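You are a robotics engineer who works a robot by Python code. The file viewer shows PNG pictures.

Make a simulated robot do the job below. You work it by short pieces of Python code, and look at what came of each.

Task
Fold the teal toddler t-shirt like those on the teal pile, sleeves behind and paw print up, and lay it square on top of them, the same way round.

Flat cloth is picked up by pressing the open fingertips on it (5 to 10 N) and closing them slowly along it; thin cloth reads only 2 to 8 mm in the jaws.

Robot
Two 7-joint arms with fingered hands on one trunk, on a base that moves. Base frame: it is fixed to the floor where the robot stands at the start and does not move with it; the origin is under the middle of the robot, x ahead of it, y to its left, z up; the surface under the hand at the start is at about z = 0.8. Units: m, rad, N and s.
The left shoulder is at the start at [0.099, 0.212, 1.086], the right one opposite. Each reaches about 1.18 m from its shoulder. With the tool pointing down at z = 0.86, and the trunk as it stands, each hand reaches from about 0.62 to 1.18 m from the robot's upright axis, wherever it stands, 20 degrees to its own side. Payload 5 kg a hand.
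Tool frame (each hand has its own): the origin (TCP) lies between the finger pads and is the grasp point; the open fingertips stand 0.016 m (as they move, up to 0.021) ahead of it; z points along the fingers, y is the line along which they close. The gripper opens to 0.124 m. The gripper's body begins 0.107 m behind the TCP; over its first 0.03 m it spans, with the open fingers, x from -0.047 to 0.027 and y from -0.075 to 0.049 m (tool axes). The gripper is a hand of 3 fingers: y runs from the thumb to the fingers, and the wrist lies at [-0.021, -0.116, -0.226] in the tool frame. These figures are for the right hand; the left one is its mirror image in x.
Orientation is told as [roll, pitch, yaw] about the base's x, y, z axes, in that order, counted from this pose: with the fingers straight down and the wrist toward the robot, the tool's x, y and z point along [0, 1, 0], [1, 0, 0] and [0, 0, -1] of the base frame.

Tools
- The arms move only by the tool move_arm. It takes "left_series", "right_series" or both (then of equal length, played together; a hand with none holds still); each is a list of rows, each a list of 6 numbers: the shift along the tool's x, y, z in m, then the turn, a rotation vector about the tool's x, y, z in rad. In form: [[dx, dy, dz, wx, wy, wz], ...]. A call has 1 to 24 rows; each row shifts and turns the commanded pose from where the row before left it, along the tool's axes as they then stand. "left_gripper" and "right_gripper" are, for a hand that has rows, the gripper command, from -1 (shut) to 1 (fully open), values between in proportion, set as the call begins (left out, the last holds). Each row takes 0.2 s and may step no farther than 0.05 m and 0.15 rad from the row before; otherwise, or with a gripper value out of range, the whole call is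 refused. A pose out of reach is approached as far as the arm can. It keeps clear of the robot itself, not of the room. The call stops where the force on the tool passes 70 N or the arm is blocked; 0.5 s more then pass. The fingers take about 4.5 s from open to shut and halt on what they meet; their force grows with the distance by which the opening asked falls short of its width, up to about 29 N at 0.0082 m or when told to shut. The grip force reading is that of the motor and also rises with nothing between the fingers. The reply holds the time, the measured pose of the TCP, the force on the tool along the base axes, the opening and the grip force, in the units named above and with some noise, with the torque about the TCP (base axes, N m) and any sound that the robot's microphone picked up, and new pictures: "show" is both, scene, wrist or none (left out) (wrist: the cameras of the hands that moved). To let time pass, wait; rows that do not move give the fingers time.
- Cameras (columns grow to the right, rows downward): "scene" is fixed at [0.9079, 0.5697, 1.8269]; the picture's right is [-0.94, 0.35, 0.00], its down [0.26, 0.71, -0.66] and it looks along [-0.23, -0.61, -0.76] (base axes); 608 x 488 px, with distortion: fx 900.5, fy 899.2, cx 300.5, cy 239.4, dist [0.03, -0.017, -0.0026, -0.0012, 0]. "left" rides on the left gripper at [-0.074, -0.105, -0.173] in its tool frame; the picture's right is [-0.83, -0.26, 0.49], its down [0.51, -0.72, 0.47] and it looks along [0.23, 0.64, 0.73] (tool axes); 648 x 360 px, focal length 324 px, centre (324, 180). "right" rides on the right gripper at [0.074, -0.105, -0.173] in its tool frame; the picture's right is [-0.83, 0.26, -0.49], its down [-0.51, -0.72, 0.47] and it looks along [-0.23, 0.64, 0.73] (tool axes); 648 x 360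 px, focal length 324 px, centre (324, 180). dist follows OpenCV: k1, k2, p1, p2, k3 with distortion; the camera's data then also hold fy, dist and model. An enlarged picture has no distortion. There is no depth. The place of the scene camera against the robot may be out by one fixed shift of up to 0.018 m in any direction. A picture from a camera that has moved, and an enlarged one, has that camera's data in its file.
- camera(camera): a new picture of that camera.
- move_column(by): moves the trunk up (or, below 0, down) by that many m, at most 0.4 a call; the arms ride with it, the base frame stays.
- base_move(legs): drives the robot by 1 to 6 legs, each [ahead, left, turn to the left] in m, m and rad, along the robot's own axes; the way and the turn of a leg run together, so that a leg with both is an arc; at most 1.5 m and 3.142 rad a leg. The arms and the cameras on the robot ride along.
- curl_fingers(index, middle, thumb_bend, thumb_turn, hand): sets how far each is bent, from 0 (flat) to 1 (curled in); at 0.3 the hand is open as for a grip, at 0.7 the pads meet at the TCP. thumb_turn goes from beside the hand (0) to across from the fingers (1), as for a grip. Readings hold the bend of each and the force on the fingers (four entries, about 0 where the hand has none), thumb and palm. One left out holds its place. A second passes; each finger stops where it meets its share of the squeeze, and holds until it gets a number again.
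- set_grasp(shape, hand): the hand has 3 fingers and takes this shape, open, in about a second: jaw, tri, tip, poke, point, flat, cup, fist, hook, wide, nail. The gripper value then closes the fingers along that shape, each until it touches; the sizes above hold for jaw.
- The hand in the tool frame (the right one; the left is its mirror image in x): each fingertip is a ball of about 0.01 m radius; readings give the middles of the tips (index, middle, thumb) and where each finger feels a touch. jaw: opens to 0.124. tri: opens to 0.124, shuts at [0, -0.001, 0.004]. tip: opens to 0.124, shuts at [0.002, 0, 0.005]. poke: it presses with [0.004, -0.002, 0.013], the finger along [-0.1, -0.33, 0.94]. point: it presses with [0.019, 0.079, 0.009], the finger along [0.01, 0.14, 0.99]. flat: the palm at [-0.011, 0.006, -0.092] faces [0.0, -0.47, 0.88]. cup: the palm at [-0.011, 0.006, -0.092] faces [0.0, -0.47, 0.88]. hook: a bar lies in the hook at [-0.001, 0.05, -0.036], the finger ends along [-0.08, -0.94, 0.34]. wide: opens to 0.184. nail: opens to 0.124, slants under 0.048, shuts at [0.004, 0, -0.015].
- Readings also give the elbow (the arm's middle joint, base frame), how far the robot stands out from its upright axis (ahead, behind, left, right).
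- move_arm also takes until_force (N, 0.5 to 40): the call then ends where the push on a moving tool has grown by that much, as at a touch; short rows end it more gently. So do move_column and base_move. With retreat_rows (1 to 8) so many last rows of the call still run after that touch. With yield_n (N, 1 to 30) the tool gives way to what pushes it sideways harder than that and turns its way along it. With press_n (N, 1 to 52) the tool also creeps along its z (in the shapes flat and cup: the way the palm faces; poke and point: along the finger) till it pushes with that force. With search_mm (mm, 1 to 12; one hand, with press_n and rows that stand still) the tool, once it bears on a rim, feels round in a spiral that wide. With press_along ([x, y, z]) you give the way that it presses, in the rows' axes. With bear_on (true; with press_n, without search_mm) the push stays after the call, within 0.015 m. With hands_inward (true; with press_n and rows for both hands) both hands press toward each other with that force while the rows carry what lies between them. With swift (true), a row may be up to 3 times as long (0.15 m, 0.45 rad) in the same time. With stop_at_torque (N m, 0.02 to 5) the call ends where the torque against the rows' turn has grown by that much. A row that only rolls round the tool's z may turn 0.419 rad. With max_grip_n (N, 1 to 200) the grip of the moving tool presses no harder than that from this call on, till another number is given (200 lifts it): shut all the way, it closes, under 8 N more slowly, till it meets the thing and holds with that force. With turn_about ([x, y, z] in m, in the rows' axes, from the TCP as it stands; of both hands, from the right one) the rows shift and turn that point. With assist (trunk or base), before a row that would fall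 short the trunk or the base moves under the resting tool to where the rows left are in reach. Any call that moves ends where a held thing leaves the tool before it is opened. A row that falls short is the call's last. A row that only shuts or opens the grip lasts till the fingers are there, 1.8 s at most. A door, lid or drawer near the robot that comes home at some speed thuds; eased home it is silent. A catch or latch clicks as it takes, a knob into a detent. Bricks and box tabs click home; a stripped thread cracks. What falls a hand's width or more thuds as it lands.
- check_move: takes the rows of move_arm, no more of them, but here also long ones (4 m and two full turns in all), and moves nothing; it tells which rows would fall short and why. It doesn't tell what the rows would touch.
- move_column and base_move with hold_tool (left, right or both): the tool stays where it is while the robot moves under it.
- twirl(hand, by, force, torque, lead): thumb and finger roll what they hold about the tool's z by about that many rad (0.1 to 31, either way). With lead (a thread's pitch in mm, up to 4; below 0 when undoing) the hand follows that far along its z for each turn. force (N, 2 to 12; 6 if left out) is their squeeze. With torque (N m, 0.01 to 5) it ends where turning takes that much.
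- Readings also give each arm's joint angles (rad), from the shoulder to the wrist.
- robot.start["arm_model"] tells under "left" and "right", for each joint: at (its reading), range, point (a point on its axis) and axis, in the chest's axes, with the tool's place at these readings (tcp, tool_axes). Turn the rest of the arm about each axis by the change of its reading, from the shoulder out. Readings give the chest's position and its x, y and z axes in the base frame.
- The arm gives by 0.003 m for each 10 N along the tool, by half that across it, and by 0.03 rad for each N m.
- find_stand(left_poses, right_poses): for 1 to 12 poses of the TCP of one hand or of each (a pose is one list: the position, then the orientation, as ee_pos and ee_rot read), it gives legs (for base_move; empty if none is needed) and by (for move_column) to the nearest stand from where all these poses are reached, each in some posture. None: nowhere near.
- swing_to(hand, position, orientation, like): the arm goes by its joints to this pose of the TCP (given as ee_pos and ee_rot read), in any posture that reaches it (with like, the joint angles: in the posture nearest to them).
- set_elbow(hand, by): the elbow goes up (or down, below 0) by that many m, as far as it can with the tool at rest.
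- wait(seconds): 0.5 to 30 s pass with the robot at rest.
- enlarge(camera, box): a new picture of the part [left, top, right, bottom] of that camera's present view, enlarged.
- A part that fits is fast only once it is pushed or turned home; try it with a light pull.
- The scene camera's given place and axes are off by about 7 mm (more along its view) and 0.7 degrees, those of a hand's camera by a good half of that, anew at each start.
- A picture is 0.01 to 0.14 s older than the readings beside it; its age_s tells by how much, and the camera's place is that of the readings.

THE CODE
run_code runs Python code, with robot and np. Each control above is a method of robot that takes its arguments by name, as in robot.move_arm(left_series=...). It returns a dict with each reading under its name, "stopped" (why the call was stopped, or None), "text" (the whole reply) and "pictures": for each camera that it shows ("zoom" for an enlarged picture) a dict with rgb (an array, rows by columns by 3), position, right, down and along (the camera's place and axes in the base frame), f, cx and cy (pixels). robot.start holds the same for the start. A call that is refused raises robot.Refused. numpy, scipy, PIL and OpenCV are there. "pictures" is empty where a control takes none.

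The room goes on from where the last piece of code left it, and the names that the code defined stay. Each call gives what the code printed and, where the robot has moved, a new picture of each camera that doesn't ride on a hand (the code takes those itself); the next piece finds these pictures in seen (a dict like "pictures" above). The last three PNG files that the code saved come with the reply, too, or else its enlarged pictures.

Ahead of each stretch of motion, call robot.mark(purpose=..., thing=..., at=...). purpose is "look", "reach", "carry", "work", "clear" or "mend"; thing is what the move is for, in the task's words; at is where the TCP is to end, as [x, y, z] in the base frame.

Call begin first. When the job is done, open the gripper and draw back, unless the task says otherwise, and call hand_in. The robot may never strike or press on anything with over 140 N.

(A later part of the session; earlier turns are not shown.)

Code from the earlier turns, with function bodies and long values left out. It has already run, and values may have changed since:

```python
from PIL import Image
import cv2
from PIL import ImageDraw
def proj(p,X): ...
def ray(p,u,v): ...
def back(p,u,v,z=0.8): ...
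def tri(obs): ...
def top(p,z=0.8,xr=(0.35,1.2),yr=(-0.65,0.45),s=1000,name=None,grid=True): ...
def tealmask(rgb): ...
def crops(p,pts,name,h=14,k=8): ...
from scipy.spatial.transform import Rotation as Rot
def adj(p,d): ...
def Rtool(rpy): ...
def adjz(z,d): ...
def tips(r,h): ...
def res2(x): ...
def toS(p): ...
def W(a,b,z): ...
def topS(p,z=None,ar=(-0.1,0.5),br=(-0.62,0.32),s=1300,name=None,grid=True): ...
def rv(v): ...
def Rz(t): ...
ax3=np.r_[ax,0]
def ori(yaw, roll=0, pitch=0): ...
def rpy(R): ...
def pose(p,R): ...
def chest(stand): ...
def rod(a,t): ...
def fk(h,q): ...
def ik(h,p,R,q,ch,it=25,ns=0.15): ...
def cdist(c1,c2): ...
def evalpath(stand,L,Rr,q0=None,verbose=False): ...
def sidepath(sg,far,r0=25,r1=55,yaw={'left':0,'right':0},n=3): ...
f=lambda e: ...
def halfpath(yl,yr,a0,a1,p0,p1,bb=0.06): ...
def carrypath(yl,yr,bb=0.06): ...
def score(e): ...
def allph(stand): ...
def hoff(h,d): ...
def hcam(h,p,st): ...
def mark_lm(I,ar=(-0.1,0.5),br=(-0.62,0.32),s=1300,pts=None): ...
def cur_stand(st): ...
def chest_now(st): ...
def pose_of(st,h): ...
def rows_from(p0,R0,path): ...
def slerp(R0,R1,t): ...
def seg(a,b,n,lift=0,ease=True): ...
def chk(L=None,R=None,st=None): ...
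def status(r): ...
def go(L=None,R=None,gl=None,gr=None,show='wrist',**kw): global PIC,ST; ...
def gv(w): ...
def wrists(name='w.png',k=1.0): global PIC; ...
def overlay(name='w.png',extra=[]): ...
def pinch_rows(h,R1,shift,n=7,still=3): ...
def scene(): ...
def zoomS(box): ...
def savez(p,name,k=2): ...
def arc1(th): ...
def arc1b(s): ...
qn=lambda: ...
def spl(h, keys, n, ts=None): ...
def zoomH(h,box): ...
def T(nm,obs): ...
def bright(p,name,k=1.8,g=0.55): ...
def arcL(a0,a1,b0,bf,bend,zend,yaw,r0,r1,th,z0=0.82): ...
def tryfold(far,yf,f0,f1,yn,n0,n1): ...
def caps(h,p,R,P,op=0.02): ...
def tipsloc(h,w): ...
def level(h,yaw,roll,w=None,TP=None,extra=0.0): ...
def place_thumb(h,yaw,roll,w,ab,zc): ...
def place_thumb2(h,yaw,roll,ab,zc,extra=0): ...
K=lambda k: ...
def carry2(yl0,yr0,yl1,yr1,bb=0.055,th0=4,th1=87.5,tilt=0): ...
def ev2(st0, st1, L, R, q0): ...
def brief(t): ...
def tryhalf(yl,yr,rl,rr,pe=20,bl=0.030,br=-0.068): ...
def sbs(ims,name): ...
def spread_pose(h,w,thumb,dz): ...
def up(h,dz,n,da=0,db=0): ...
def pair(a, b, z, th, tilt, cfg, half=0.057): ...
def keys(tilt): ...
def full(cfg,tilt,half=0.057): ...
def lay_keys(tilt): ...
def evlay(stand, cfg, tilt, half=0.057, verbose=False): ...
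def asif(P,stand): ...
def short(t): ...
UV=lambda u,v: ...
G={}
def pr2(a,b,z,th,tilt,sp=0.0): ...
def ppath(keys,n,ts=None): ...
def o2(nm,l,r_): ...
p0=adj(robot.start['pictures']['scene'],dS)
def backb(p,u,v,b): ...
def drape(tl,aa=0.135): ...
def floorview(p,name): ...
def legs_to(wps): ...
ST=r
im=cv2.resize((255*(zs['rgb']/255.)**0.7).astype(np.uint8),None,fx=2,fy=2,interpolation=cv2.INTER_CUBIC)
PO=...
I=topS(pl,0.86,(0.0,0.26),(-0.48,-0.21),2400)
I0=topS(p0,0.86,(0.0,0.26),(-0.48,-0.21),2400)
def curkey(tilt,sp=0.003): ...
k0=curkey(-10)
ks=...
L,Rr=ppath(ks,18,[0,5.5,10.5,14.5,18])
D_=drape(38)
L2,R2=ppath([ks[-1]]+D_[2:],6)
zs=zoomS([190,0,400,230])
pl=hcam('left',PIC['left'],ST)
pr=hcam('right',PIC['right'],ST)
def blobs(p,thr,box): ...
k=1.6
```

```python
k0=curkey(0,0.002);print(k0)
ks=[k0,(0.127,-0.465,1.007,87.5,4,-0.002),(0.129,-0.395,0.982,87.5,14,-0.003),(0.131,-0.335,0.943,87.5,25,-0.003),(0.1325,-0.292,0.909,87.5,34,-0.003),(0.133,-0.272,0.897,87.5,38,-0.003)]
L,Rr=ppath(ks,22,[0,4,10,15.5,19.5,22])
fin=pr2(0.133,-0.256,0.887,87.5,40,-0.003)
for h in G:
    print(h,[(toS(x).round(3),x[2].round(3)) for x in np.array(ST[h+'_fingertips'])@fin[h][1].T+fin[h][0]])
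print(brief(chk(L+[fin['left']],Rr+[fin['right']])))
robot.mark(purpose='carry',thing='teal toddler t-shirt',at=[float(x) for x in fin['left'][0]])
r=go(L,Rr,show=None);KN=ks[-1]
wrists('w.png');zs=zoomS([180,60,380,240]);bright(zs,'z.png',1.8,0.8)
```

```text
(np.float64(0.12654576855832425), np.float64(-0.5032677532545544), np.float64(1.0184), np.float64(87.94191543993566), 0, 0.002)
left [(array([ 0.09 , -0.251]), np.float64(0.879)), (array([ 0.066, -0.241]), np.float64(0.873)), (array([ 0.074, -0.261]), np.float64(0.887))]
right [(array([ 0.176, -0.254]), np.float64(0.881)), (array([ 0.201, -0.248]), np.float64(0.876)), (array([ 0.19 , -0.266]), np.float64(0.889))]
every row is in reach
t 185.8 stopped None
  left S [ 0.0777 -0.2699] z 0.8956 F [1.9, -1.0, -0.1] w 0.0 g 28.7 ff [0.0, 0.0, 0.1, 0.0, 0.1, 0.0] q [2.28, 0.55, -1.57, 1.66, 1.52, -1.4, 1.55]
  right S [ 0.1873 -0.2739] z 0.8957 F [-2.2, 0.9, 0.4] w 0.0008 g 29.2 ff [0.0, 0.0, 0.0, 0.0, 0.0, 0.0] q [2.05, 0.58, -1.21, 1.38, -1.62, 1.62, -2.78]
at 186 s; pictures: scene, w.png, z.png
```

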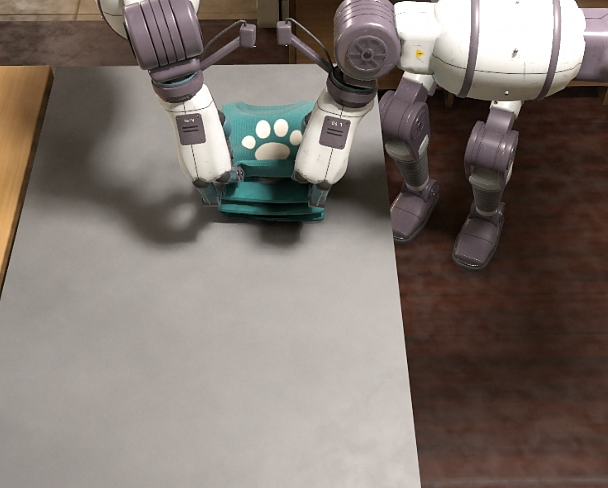

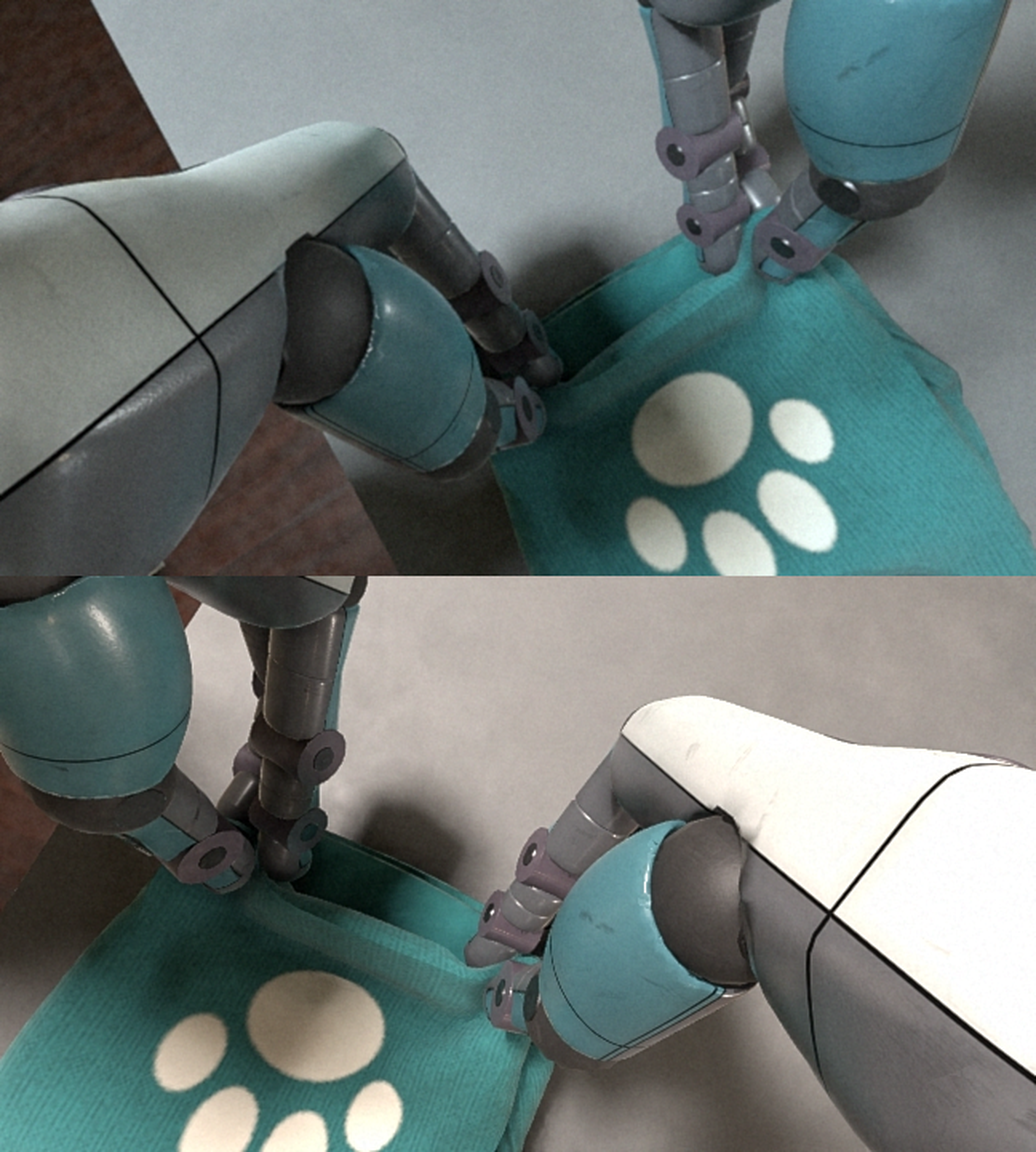

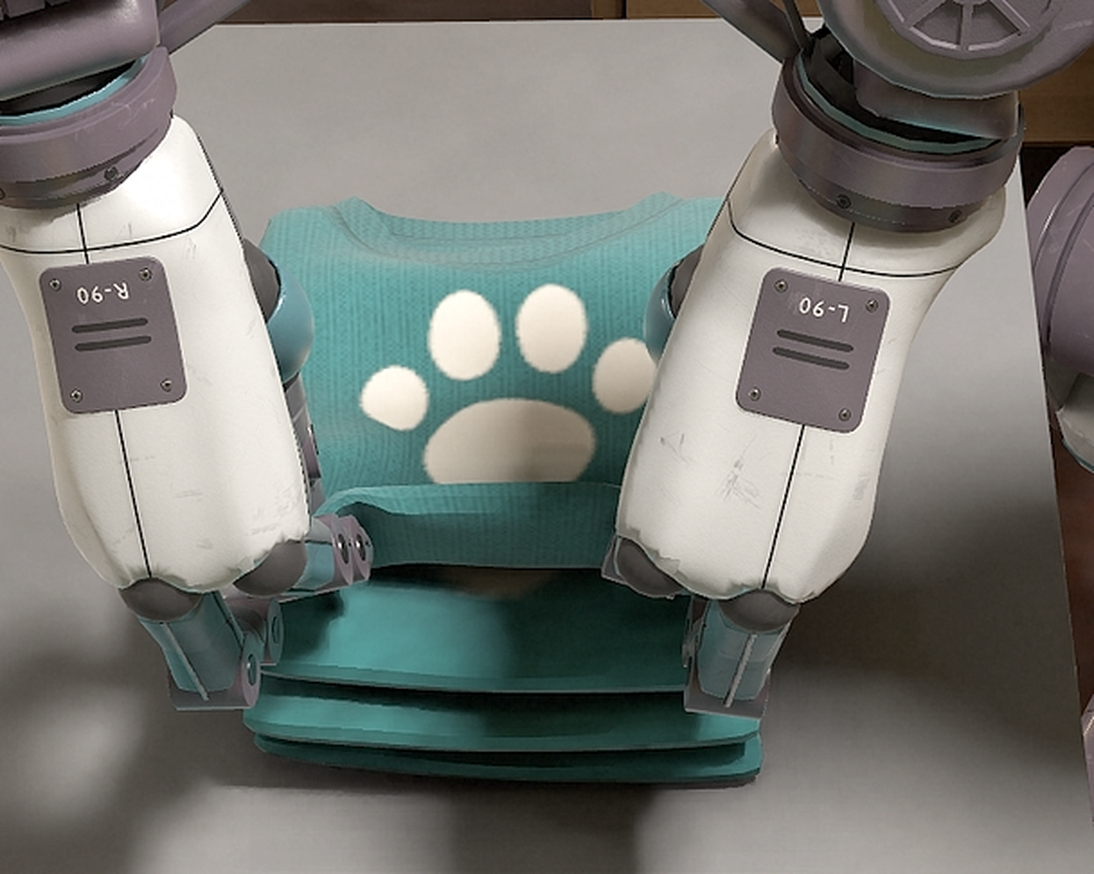

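```python
pl=hcam('left',PIC['left'],ST);pr=hcam('right',PIC['right'],ST)
k=1.6
T('pad',[(pl,692/k,429/k),(pr,316/k,(1025-576)/k),(zs,510/1.8,452/1.8)])
T('toe far',[(pl,801/k,430/k),(pr,374/k,(1120-576)/k),(zs,394/1.8,398/1.8)])
T('toe near',[(pl,656/k,534/k),(pr,191/k,(1052-576)/k),(zs,628/1.8,374/1.8)])
T('toe mid far',[(pl,797/k,510/k),(zs,464/1.8,335/1.8)])
for z in (0.86,0.875): print(z,[toS(back(zs,u/1.8,v/1.8,z)).round(3) for u,v in ((352,197),(664,191),(272,215),(500,222))])
print('lip',[backb(zs,u/1.8,v/1.8,b) for (u,v),b in (((490,485),-0.28),((490,505),-0.275),((490,568),-0.275))])
ims=[topS(p,0.877,(0.0,0.26),(-0.48,-0.21),2100) for p in (pl,pr,zs)]
for I in ims:
    D=ImageDraw.Draw(I);pts=[((-0.21-b)*2100,(0.26-a)*2100) for a,b in PO];D.line(pts+pts[:1],fill=(255,0,255))
sbs(ims,'t.png')
zl=zoomH('left',[310,110,540,280]);zr=zoomH('right',[130,130,360,300]);bright(zl,'l.png',1.6,0.6);bright(zr,'r.png',1.6,0.6)
```

```text
pad [ 0.126 -0.325] 0.879 [[-1.3, 2.0], [3.6, -0.7], [0.5, -1.3]]
toe far [ 0.162 -0.349] 0.879 [[-0.1, 2.7], [2.6, -2.2], [-0.4, -1.0]]
toe near [ 0.09  -0.349] 0.889 [[-1.2, 2.3], [3.5, -1.2], [-0.4, -1.1]]
toe mid far [ 0.141 -0.369] 0.887 [[-1.2, 0.4], [-1.3, -0.4]]
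0.86 [array([ 0.179, -0.465]), array([ 0.076, -0.466]), array([ 0.205, -0.456]), array([ 0.13 , -0.451])]
0.875 [array([ 0.177, -0.447]), array([ 0.076, -0.449]), array([ 0.203, -0.439]), array([ 0.129, -0.434])]
lip [(array([ 0.131, -0.28 ]), np.float64(0.909)), (array([ 0.131, -0.275]), np.float64(0.905)), (array([ 0.132, -0.275]), np.float64(0.879))]
at 186 s; pictures: t.png, l.png, r.png
```

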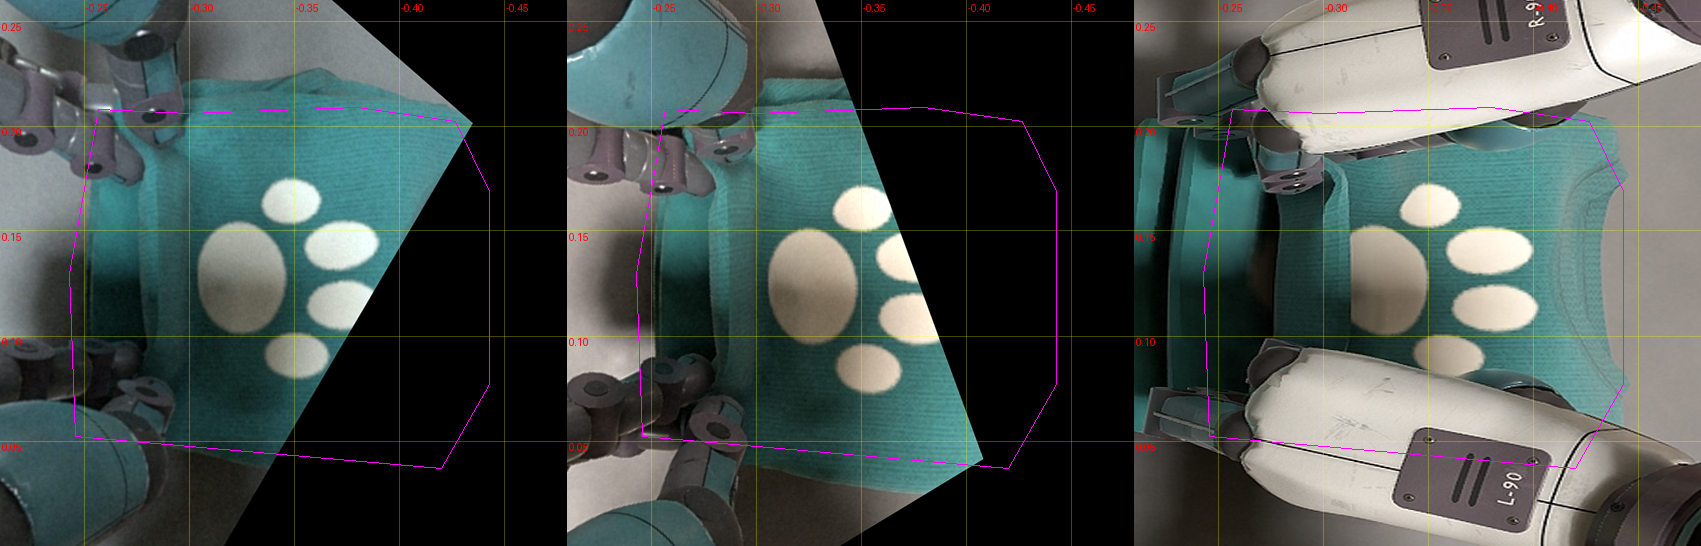

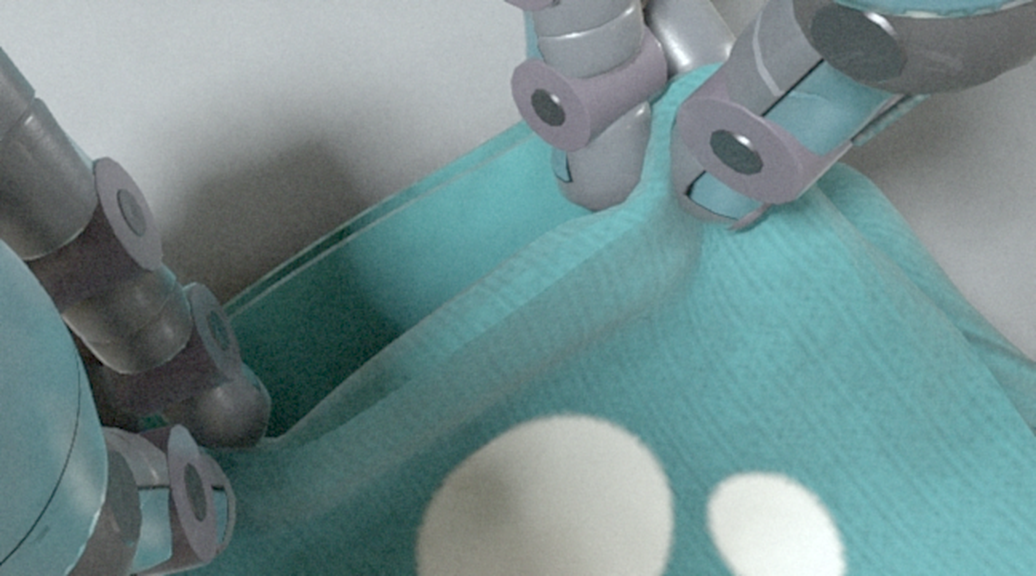

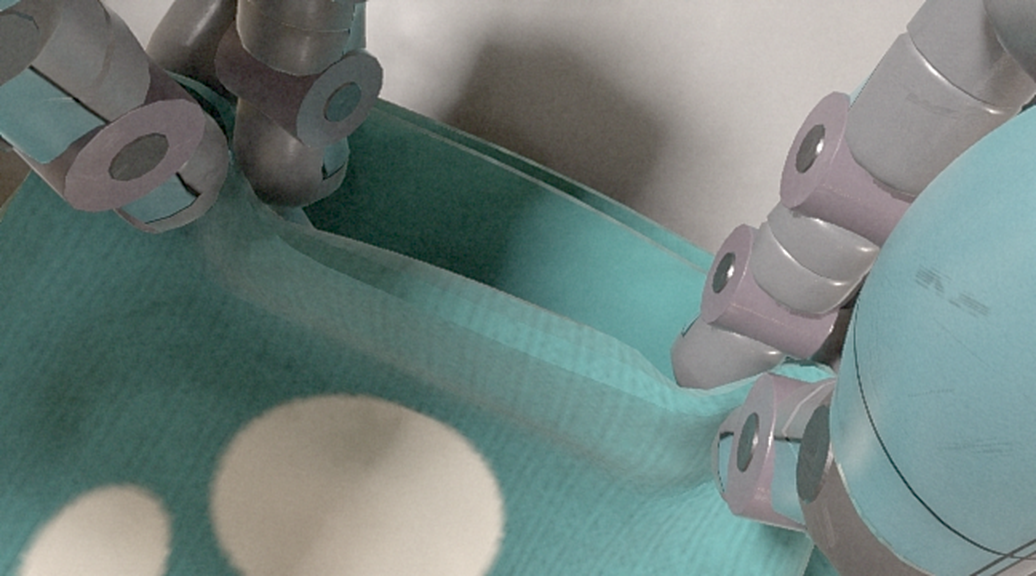

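```python
k0=curkey(38,-0.003)
k1=(0.1335,-0.259,0.8875,87.5,44,-0.005)
L,Rr=ppath([k0,k1],5)
t=chk(L,Rr);print(brief(t))
assert t.startswith('every')
r=go(L,Rr,show=None)
robot.mark(purpose='clear',thing='teal toddler t-shirt',at=[float(x) for x in pr2(0.1335,-0.249,0.8875,87.5,44)['left'][0]])
k2=(0.1335,-0.258,0.888,87.5,44,-0.005);k3=(0.1335,-0.249,0.8875,87.5,44,-0.005)
L,Rr=ppath([k1,k2,k3],7,[0,3,7])
r=go(L,Rr,gl=gv(0.032),gr=gv(0.032),show=None);KN=k3
wrists('w.png');zs=zoomS([180,60,380,240]);bright(zs,'z.png',1.8,0.8)
for h in G: print(h,[(toS(x).round(3),x[2].round(3)) for x in tips(ST,h)])
```

```text
every row is in reach
t 187.4 stopped None
  left S [ 0.0796 -0.2559] z 0.8884 F [1.1, -1.2, 0.5] w 0.0 g 28.8 ff [0.1, 0.1, 0.0, 0.0, 0.0, 0.1] q [2.24, 0.54, -1.55, 1.57, 1.59, -1.4, 1.46]
  right S [ 0.1872 -0.2624] z 0.8886 F [-1.9, 0.3, 1.1] w 0.0008 g 29.0 ff [0.1, 0.1, 0.1, 0.0, 0.0, 0.0] q [2.07, 0.51, -1.24, 1.25, -1.6, 1.69, -2.82]
t 189.3 stopped None
  left S [ 0.0799 -0.2467] z 0.8866 F [0.0, 0.2, -0.4] w 0.0324 g 0.1 ff [0.0, 0.0, 0.0, 0.1, 0.0, 0.0] q [2.24, 0.53, -1.54, 1.54, 1.6, -1.41, 1.44]
  right S [ 0.1876 -0.251 ] z 0.8866 F [0.0, 0.2, 0.3] w 0.0329 g 0.2 ff [0.0, 0.1, 0.0, 0.1, 0.0, 0.0] q [2.07, 0.48, -1.24, 1.2, -1.61, 1.69, -2.84]
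left [(array([ 0.093, -0.23 ]), np.float64(0.869)), (array([ 0.071, -0.228]), np.float64(0.865)), (array([ 0.075, -0.271]), np.float64(0.899))]
right [(array([ 0.178, -0.232]), np.float64(0.87)), (array([ 0.202, -0.234]), np.float64(0.865)), (array([ 0.187, -0.275]), np.float64(0.898))]
at 189 s; pictures: scene, w.png, z.png
```

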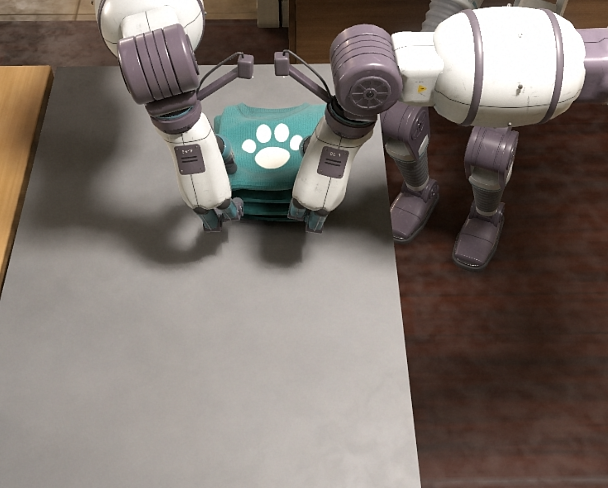

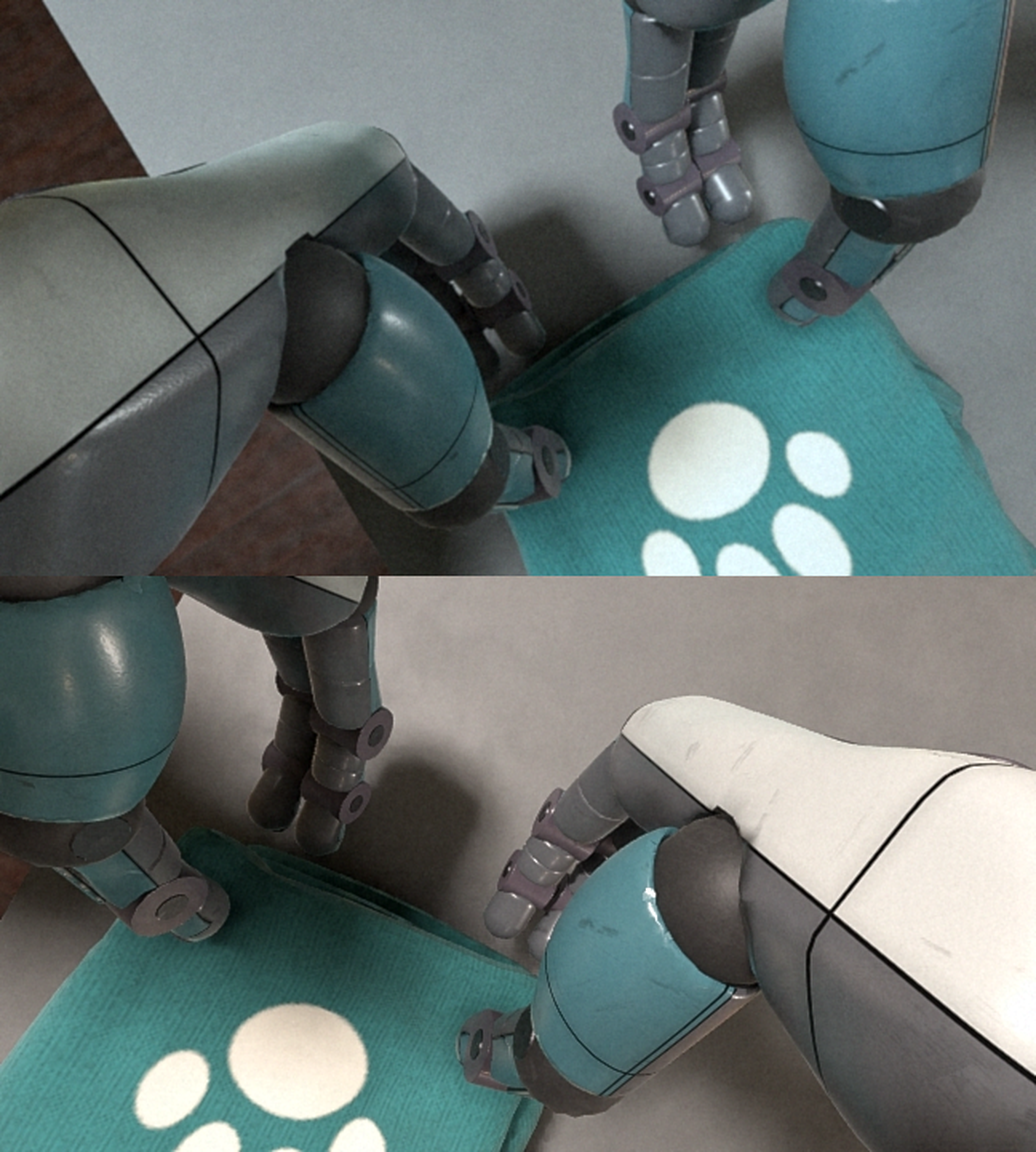

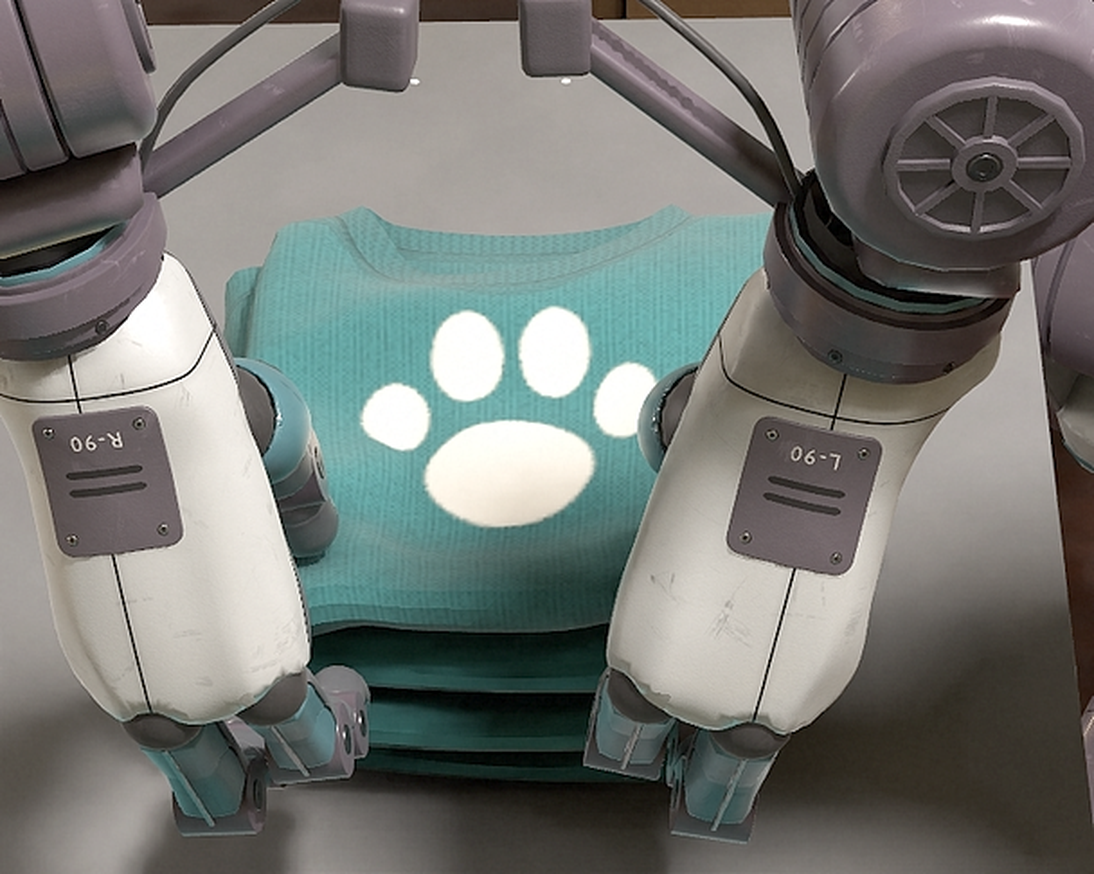

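```python
pl_a=hcam('left',PIC['left'],ST);pr_a=hcam('right',PIC['right'],ST)
L=[];Rr=[]
Kk=np.array([(0.1335,-0.249,0.8866,87.5,44,-0.005),(0.1335,-0.240,0.915,87.5,40,0.0),(0.1335,-0.245,0.965,86,28,0.05),(0.1335,-0.275,1.02,82,14,0.16)])
L,Rr=ppath(Kk,13,[0,3,7,13])
t=chk(L,Rr);print(brief(t))
assert t.startswith('every')
robot.mark(purpose='clear',thing='teal toddler t-shirt',at=[float(x) for x in L[-1][0]])
r=go(L,Rr,gl=1,gr=1,show=None)
wrists('w.png');zs=zoomS([190,80,370,235]);bright(zs,'z.png',1.8,0.8)
```

```text
every row is in reach
t 193.1 stopped None
  left S [-0.001  -0.2561] z 1.0201 F [0.2, 0.1, -0.1] w 0.1174 g 0.1 ff [0.0, 0.0, 0.0, 0.0, 0.1, 0.0] q [2.49, 0.72, -1.57, 1.96, 1.3, -1.46, 1.53]
  right S [ 0.2664 -0.2939] z 1.0218 F [0.1, 0.1, 0.2] w 0.118 g 0.1 ff [0.0, 0.1, 0.0, 0.0, 0.0, 0.0] q [2.09, 0.81, -1.06, 1.58, -1.68, 1.41, -2.76]
at 195 s; pictures: scene, w.png, z.png
```

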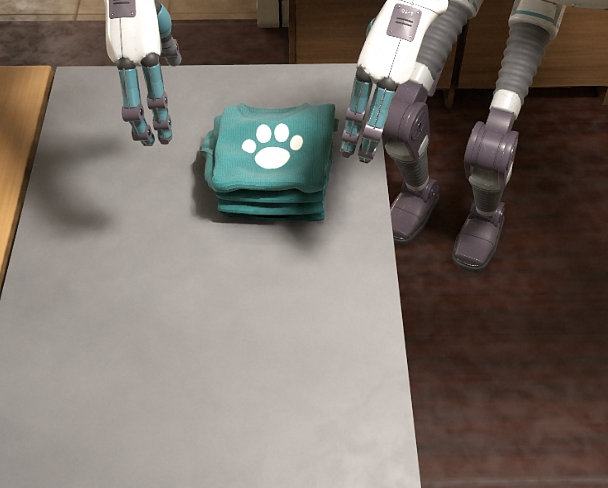

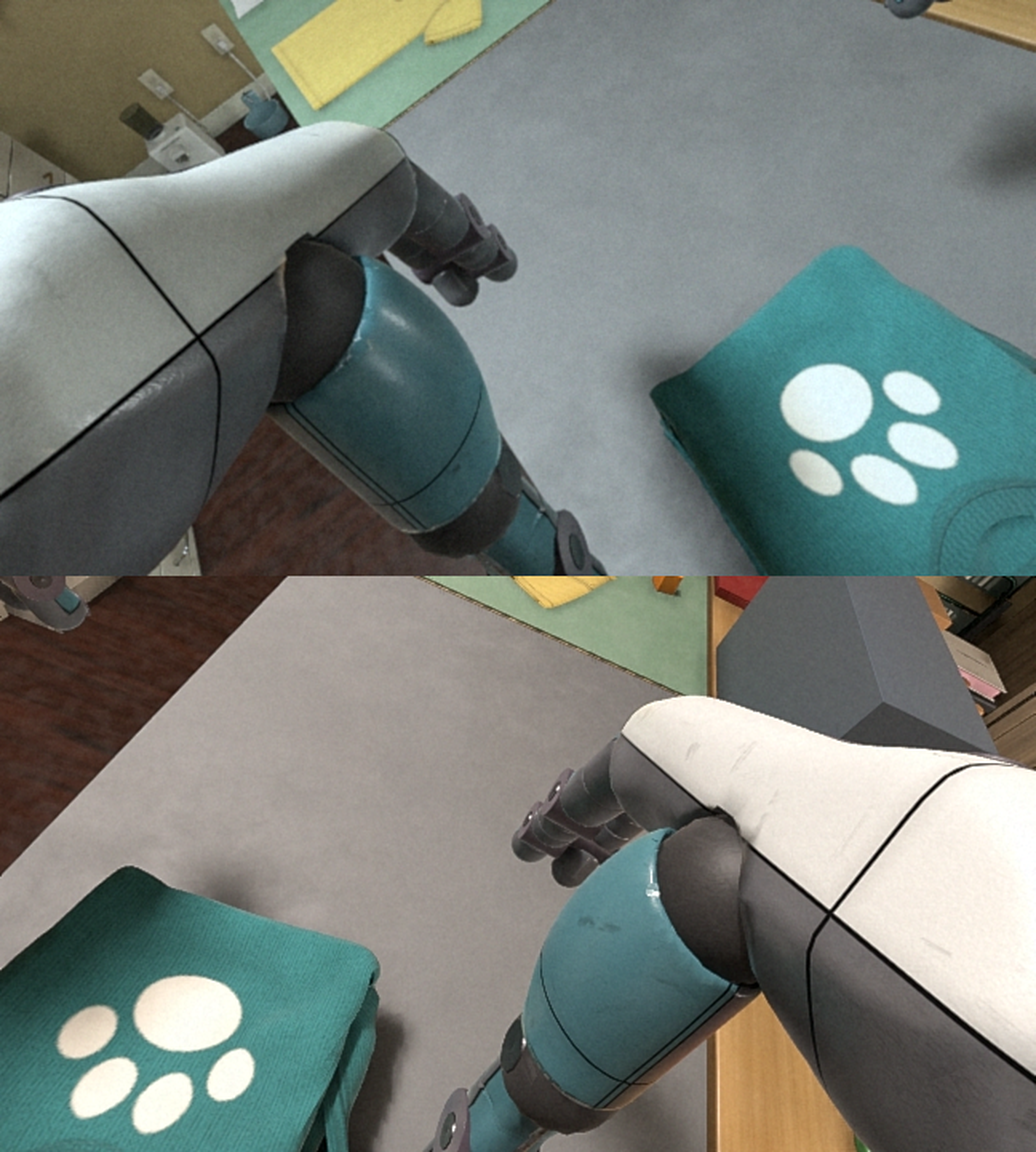

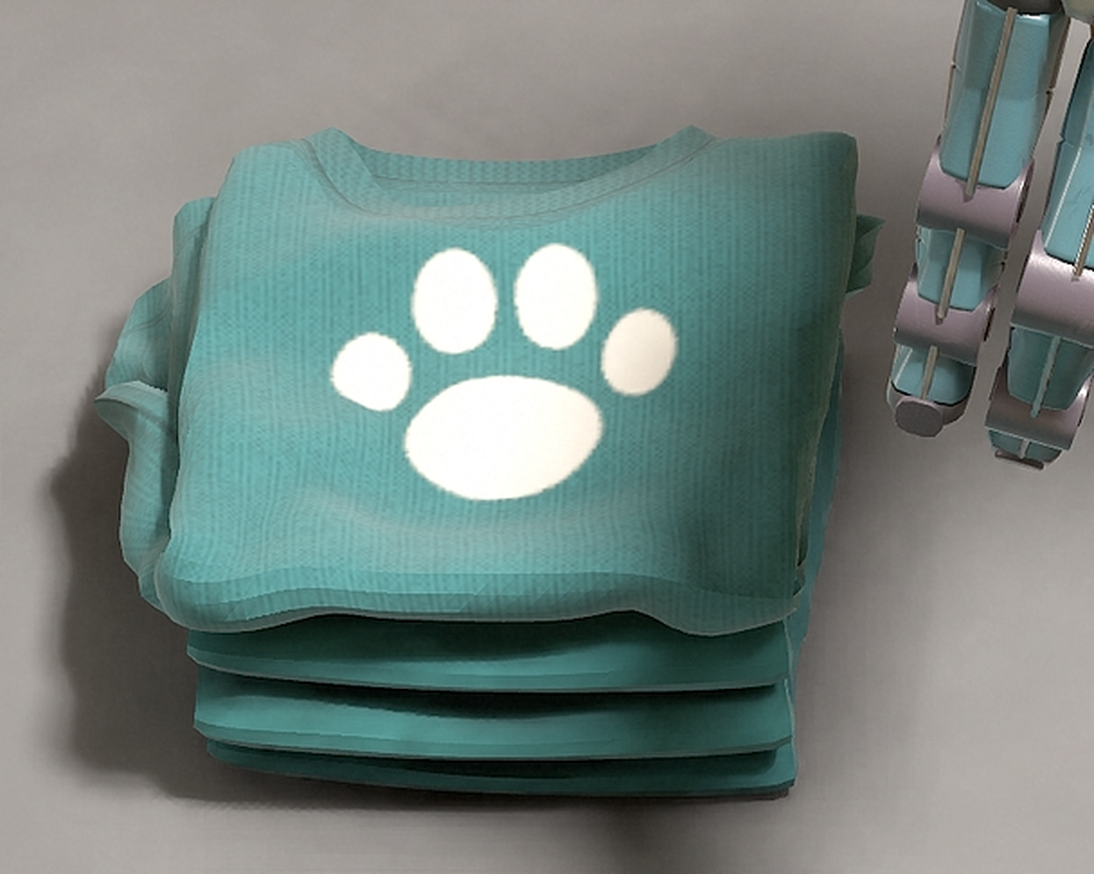

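```python
pl=hcam('left',PIC['left'],ST);pr=hcam('right',PIC['right'],ST);k=1.6
T('pad',[(pl,826/k,402/k),(pr,188/k,(1013-576)/k),(zs,503/1.8,437/1.8)])
T('toe far',[(pl,911/k,392/k),(pr,230/k,(1075-576)/k),(zs,371/1.8,372/1.8)])
T('toe near',[(pl,816/k,472/k),(pr,87/k,(1032-576)/k),(zs,639/1.8,352/1.8)])
T('toe mid far',[(pl,922/k,444/k),(pr,162/k,(1102-576)/k),(zs,454/1.8,300/1.8)])
T('toe mid near',[(pl,884/k,479/k),(pr,104/k,(1088-576)/k),(zs,556/1.8,296/1.8)])
T('fold far',[(pl,848/k,247/k),(pr,376/k,(956-576)/k),(zs,175/1.8,610/1.8)])
T('fold near',[(pl,652/k,392/k),(pr,128/k,(867-576)/k),(zs,790/1.8,605/1.8)])
ims=[topS(p,0.88,(0.0,0.27),(-0.48,-0.21),2100) for p in (pl,pr,zs)]
for I in ims:
    D=ImageDraw.Draw(I);pts=[((-0.21-b)*2100,(0.27-a)*2100) for a,b in PO];D.line(pts+pts[:1],fill=(255,0,255))
sbs(ims,'t.png')
zs2=zoomS([190,105,250,200]);bright(zs2,'z.png',1.8,0.7)
zr=zoomH('right',[150,230,290,360]);bright(zr,'r.png',1.8,0.55)
```

```text
pad [ 0.126 -0.316] 0.88 [[-1.0, 1.2], [3.3, -0.4], [1.6, -2.9]]
toe far [ 0.161 -0.339] 0.882 [[-0.7, 1.7], [3.0, -1.1], [0.9, -2.5]]
toe near [ 0.09  -0.339] 0.888 [[-0.9, 1.5], [3.9, -0.8], [1.0, -3.0]]
toe mid far [ 0.139 -0.36 ] 0.888 [[-0.9, 1.7], [3.6, -1.1], [1.0, -2.9]]
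toe mid near [ 0.112 -0.36 ] 0.889 [[-0.7, 1.6], [3.8, -1.1], [1.0, -2.8]]
fold far [ 0.21  -0.254] 0.883 [[-5.5, 1.3], [2.4, 1.9], [-1.8, -6.0]]
fold near [ 0.054 -0.249] 0.885 [[-1.9, 1.3], [3.0, 0.4], [-0.7, -3.2]]
at 198 s; pictures: t.png, z.png, r.png
```

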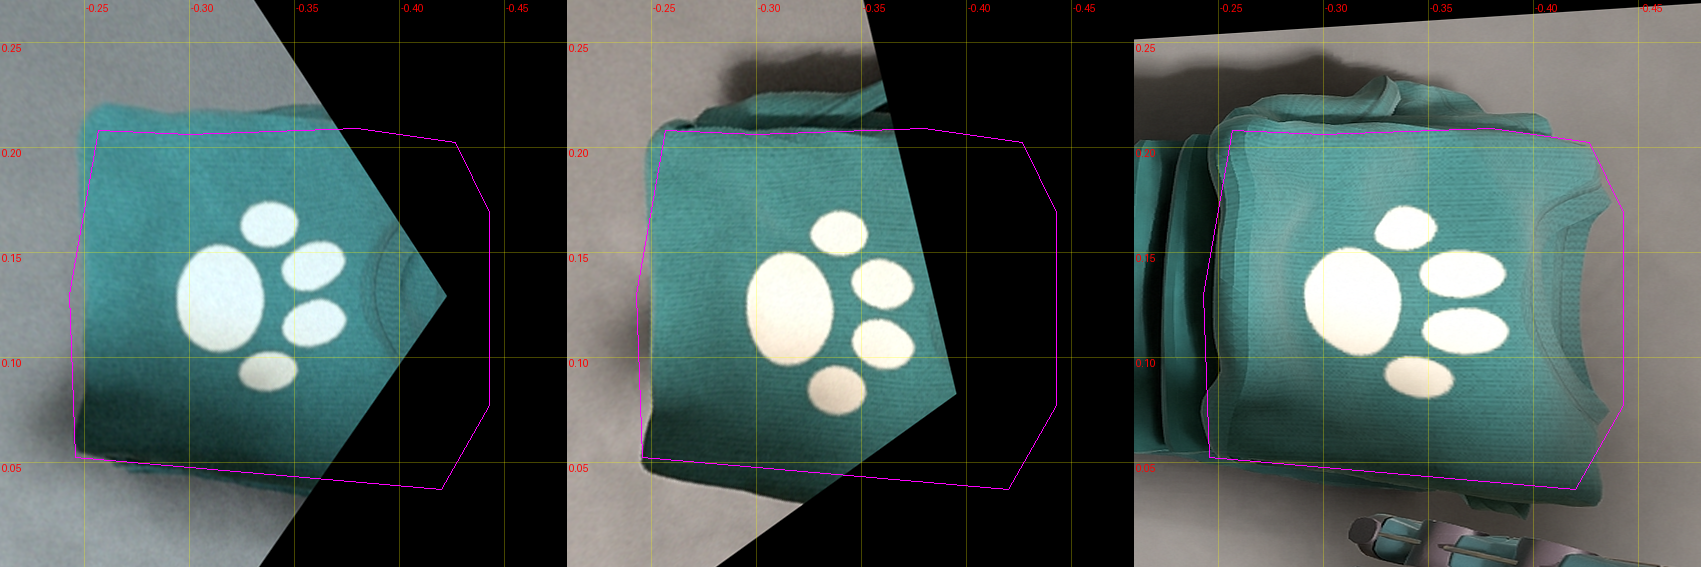

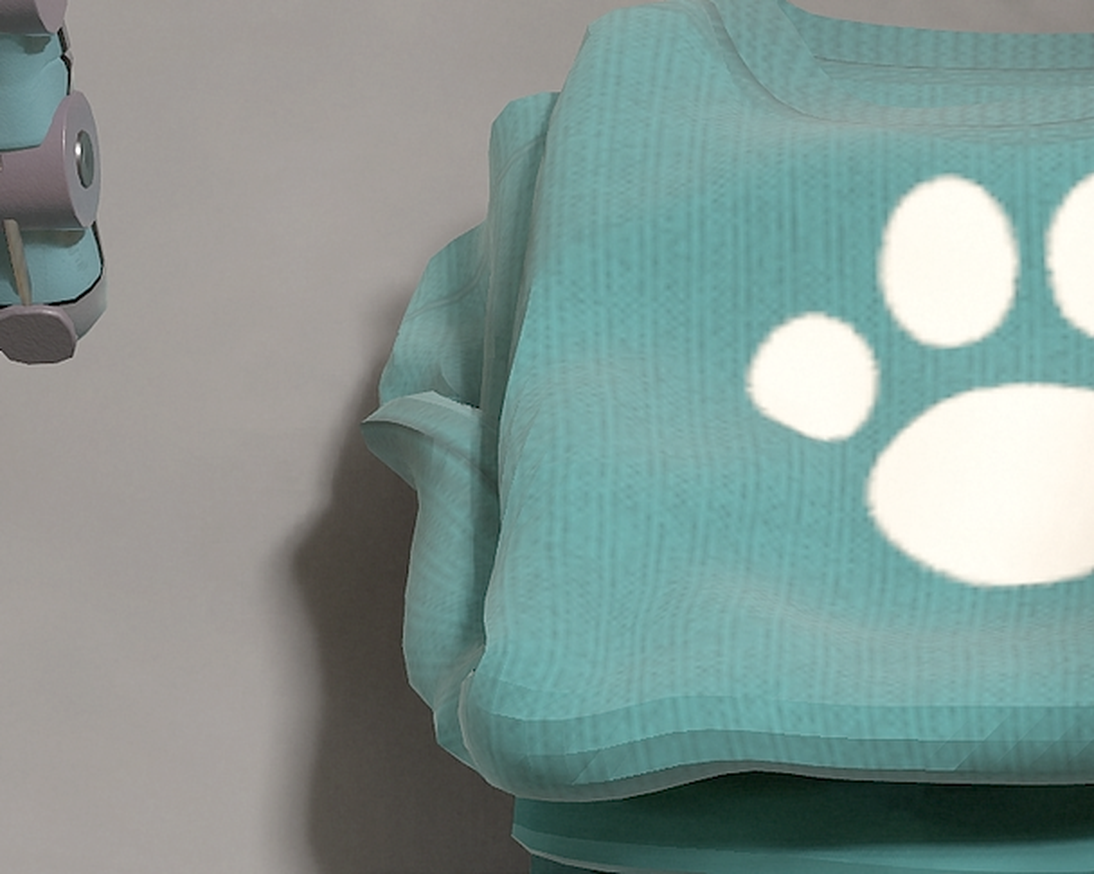

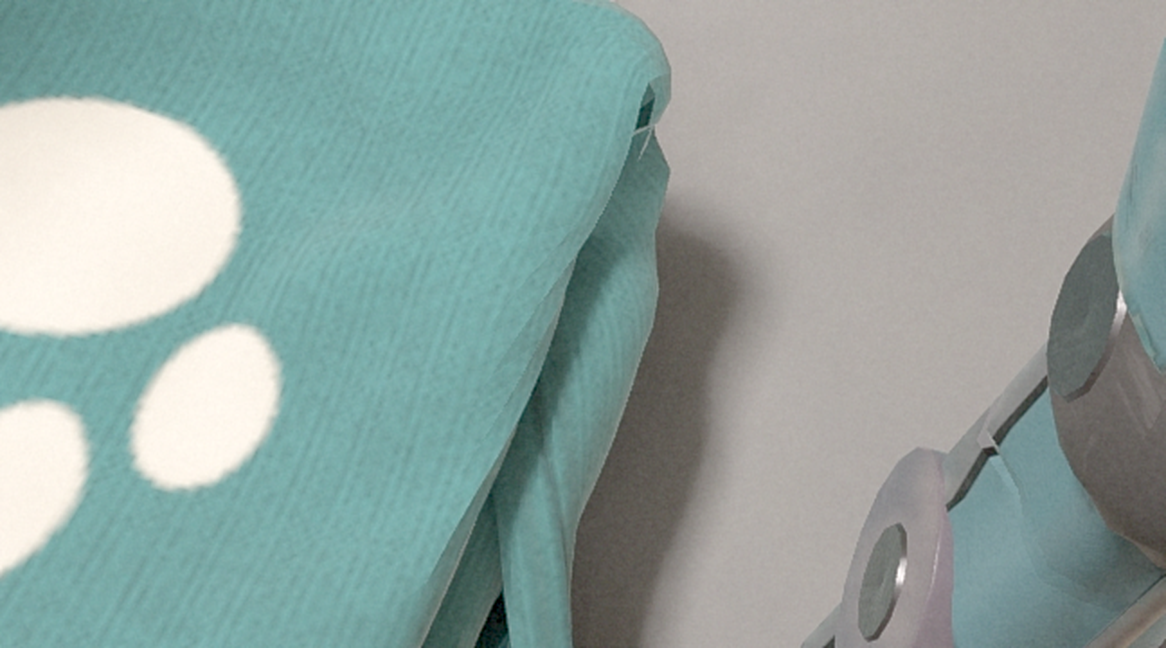

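```python
FT=np.array(ST['right_fingertips']);print(FT)
def fpose(a,b,z,yaw=0,pitch=58):
    R=ori(yaw,0,pitch);m=np.array(ST['right_fingertips'])[:2].mean(0);return (W(a,b,z)-R@m,R)
tgt=fpose(0.28,-0.378,0.862)
p0r,R0r=pose_of(ST,'right')
ang=Rot.from_matrix(R0r.T@tgt[1]).magnitude();print(ang,toS(tgt[0]),tgt[0][2])
Rr=seg((p0r,R0r),tgt,18)
# bulge outward so the digits stay clear of the pile
Rr=[(p+ax3*0.03*np.sin(np.pi*(i+1)/18)+[0,0,0.015*np.sin(np.pi*(i+1)/18)],R) for i,(p,R) in enumerate(Rr)]
for p,R in Rr[::3]+Rr[-1:]: print([(toS(x).round(3).tolist(),x[2].round(3)) for x in FT@R.T+p])
print(brief(chk(None,Rr+[fpose(0.245,-0.378,0.825),fpose(0.225,-0.378,0.865),fpose(0.195,-0.378,0.872)])))
Lh=[pose_of(ST,'left')]*len(Rr)
print(f(evalpath(cur_stand(ST),Lh,Rr,q0=qn())))
```

```text
[[ 0.0093  0.071   0.0043]
 [-0.0154  0.0719  0.0047]
 [-0.0001 -0.0724  0.002 ]]
1.6304478802470226 [ 0.24595349 -0.37495   ] 0.924977673159426
[([0.269, -0.225], np.float64(1.011)), ([0.293, -0.228], np.float64(1.006)), ([0.262, -0.368], np.float64(1.027))]
[([0.292, -0.239], np.float64(0.996)), ([0.315, -0.247], np.float64(0.989)), ([0.261, -0.376], np.float64(1.03))]
[([0.31, -0.262], np.float64(0.971)), ([0.329, -0.276], np.float64(0.963)), ([0.254, -0.381], np.float64(1.029))]
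[([0.317, -0.293], np.float64(0.938)), ([0.331, -0.312], np.float64(0.932)), ([0.242, -0.382], np.float64(1.023))]
[([0.31, -0.325], np.float64(0.906)), ([0.318, -0.348], np.float64(0.901)), ([0.229, -0.38], np.float64(1.011))]
[([0.293, -0.353], np.float64(0.877)), ([0.296, -0.377], np.float64(0.875)), ([0.215, -0.376], np.float64(0.995))]
[([0.28, -0.366], np.float64(0.862)), ([0.28, -0.39], np.float64(0.862)), ([0.206, -0.375], np.float64(0.985))]
every row is in reach
{'mL': 0.47, 'mR': 0.28, 'clear': 0.172, 'err': 0.0, 'low': 0.15}
at 200 s; pictures: scene
```

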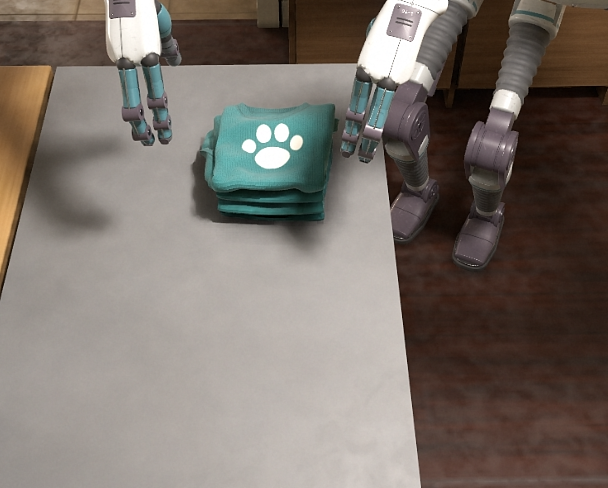

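```python
robot.mark(purpose='reach',thing='teal toddler t-shirt',at=[float(x) for x in tgt[0]])
r=go(None,Rr,show=None)
pr=hcam('right',robot.camera(camera='right')['pictures']['right'],ST);bright(pr,'r.png',2,0.6)
zs2=zoomS([150,90,260,210]);bright(zs2,'z.png',1.8,0.7)
print([(toS(x).round(3),x[2].round(3)) for x in tips(ST,'right')],toS(pr['position']),pr['position'][2])
```

```text
t 204.3 stopped None
  left S [-0.001  -0.2564] z 1.0205 F [0.2, -0.1, -0.3] w 0.1174 g 0.1 ff [0.0, 0.0, 0.0, 0.0, 0.0, 0.1] q [2.49, 0.72, -1.57, 1.96, 1.3, -1.46, 1.53]
  right S [ 0.2458 -0.375 ] z 0.9246 F [0.5, 0.0, 0.6] w 0.118 g 0.0 ff [0.1, 0.0, 0.1, 0.0, 0.1, 0.0] q [2.0, 0.87, -1.14, 1.52, -1.35, 1.78, -1.38]
[(array([ 0.28 , -0.366]), np.float64(0.862)), (array([ 0.28, -0.39]), np.float64(0.861)), (array([ 0.206, -0.375]), np.float64(0.985))] [ 0.33904085 -0.30333571] 1.1024667352718824
at 206 s; pictures: scene, r.png, z.png
```

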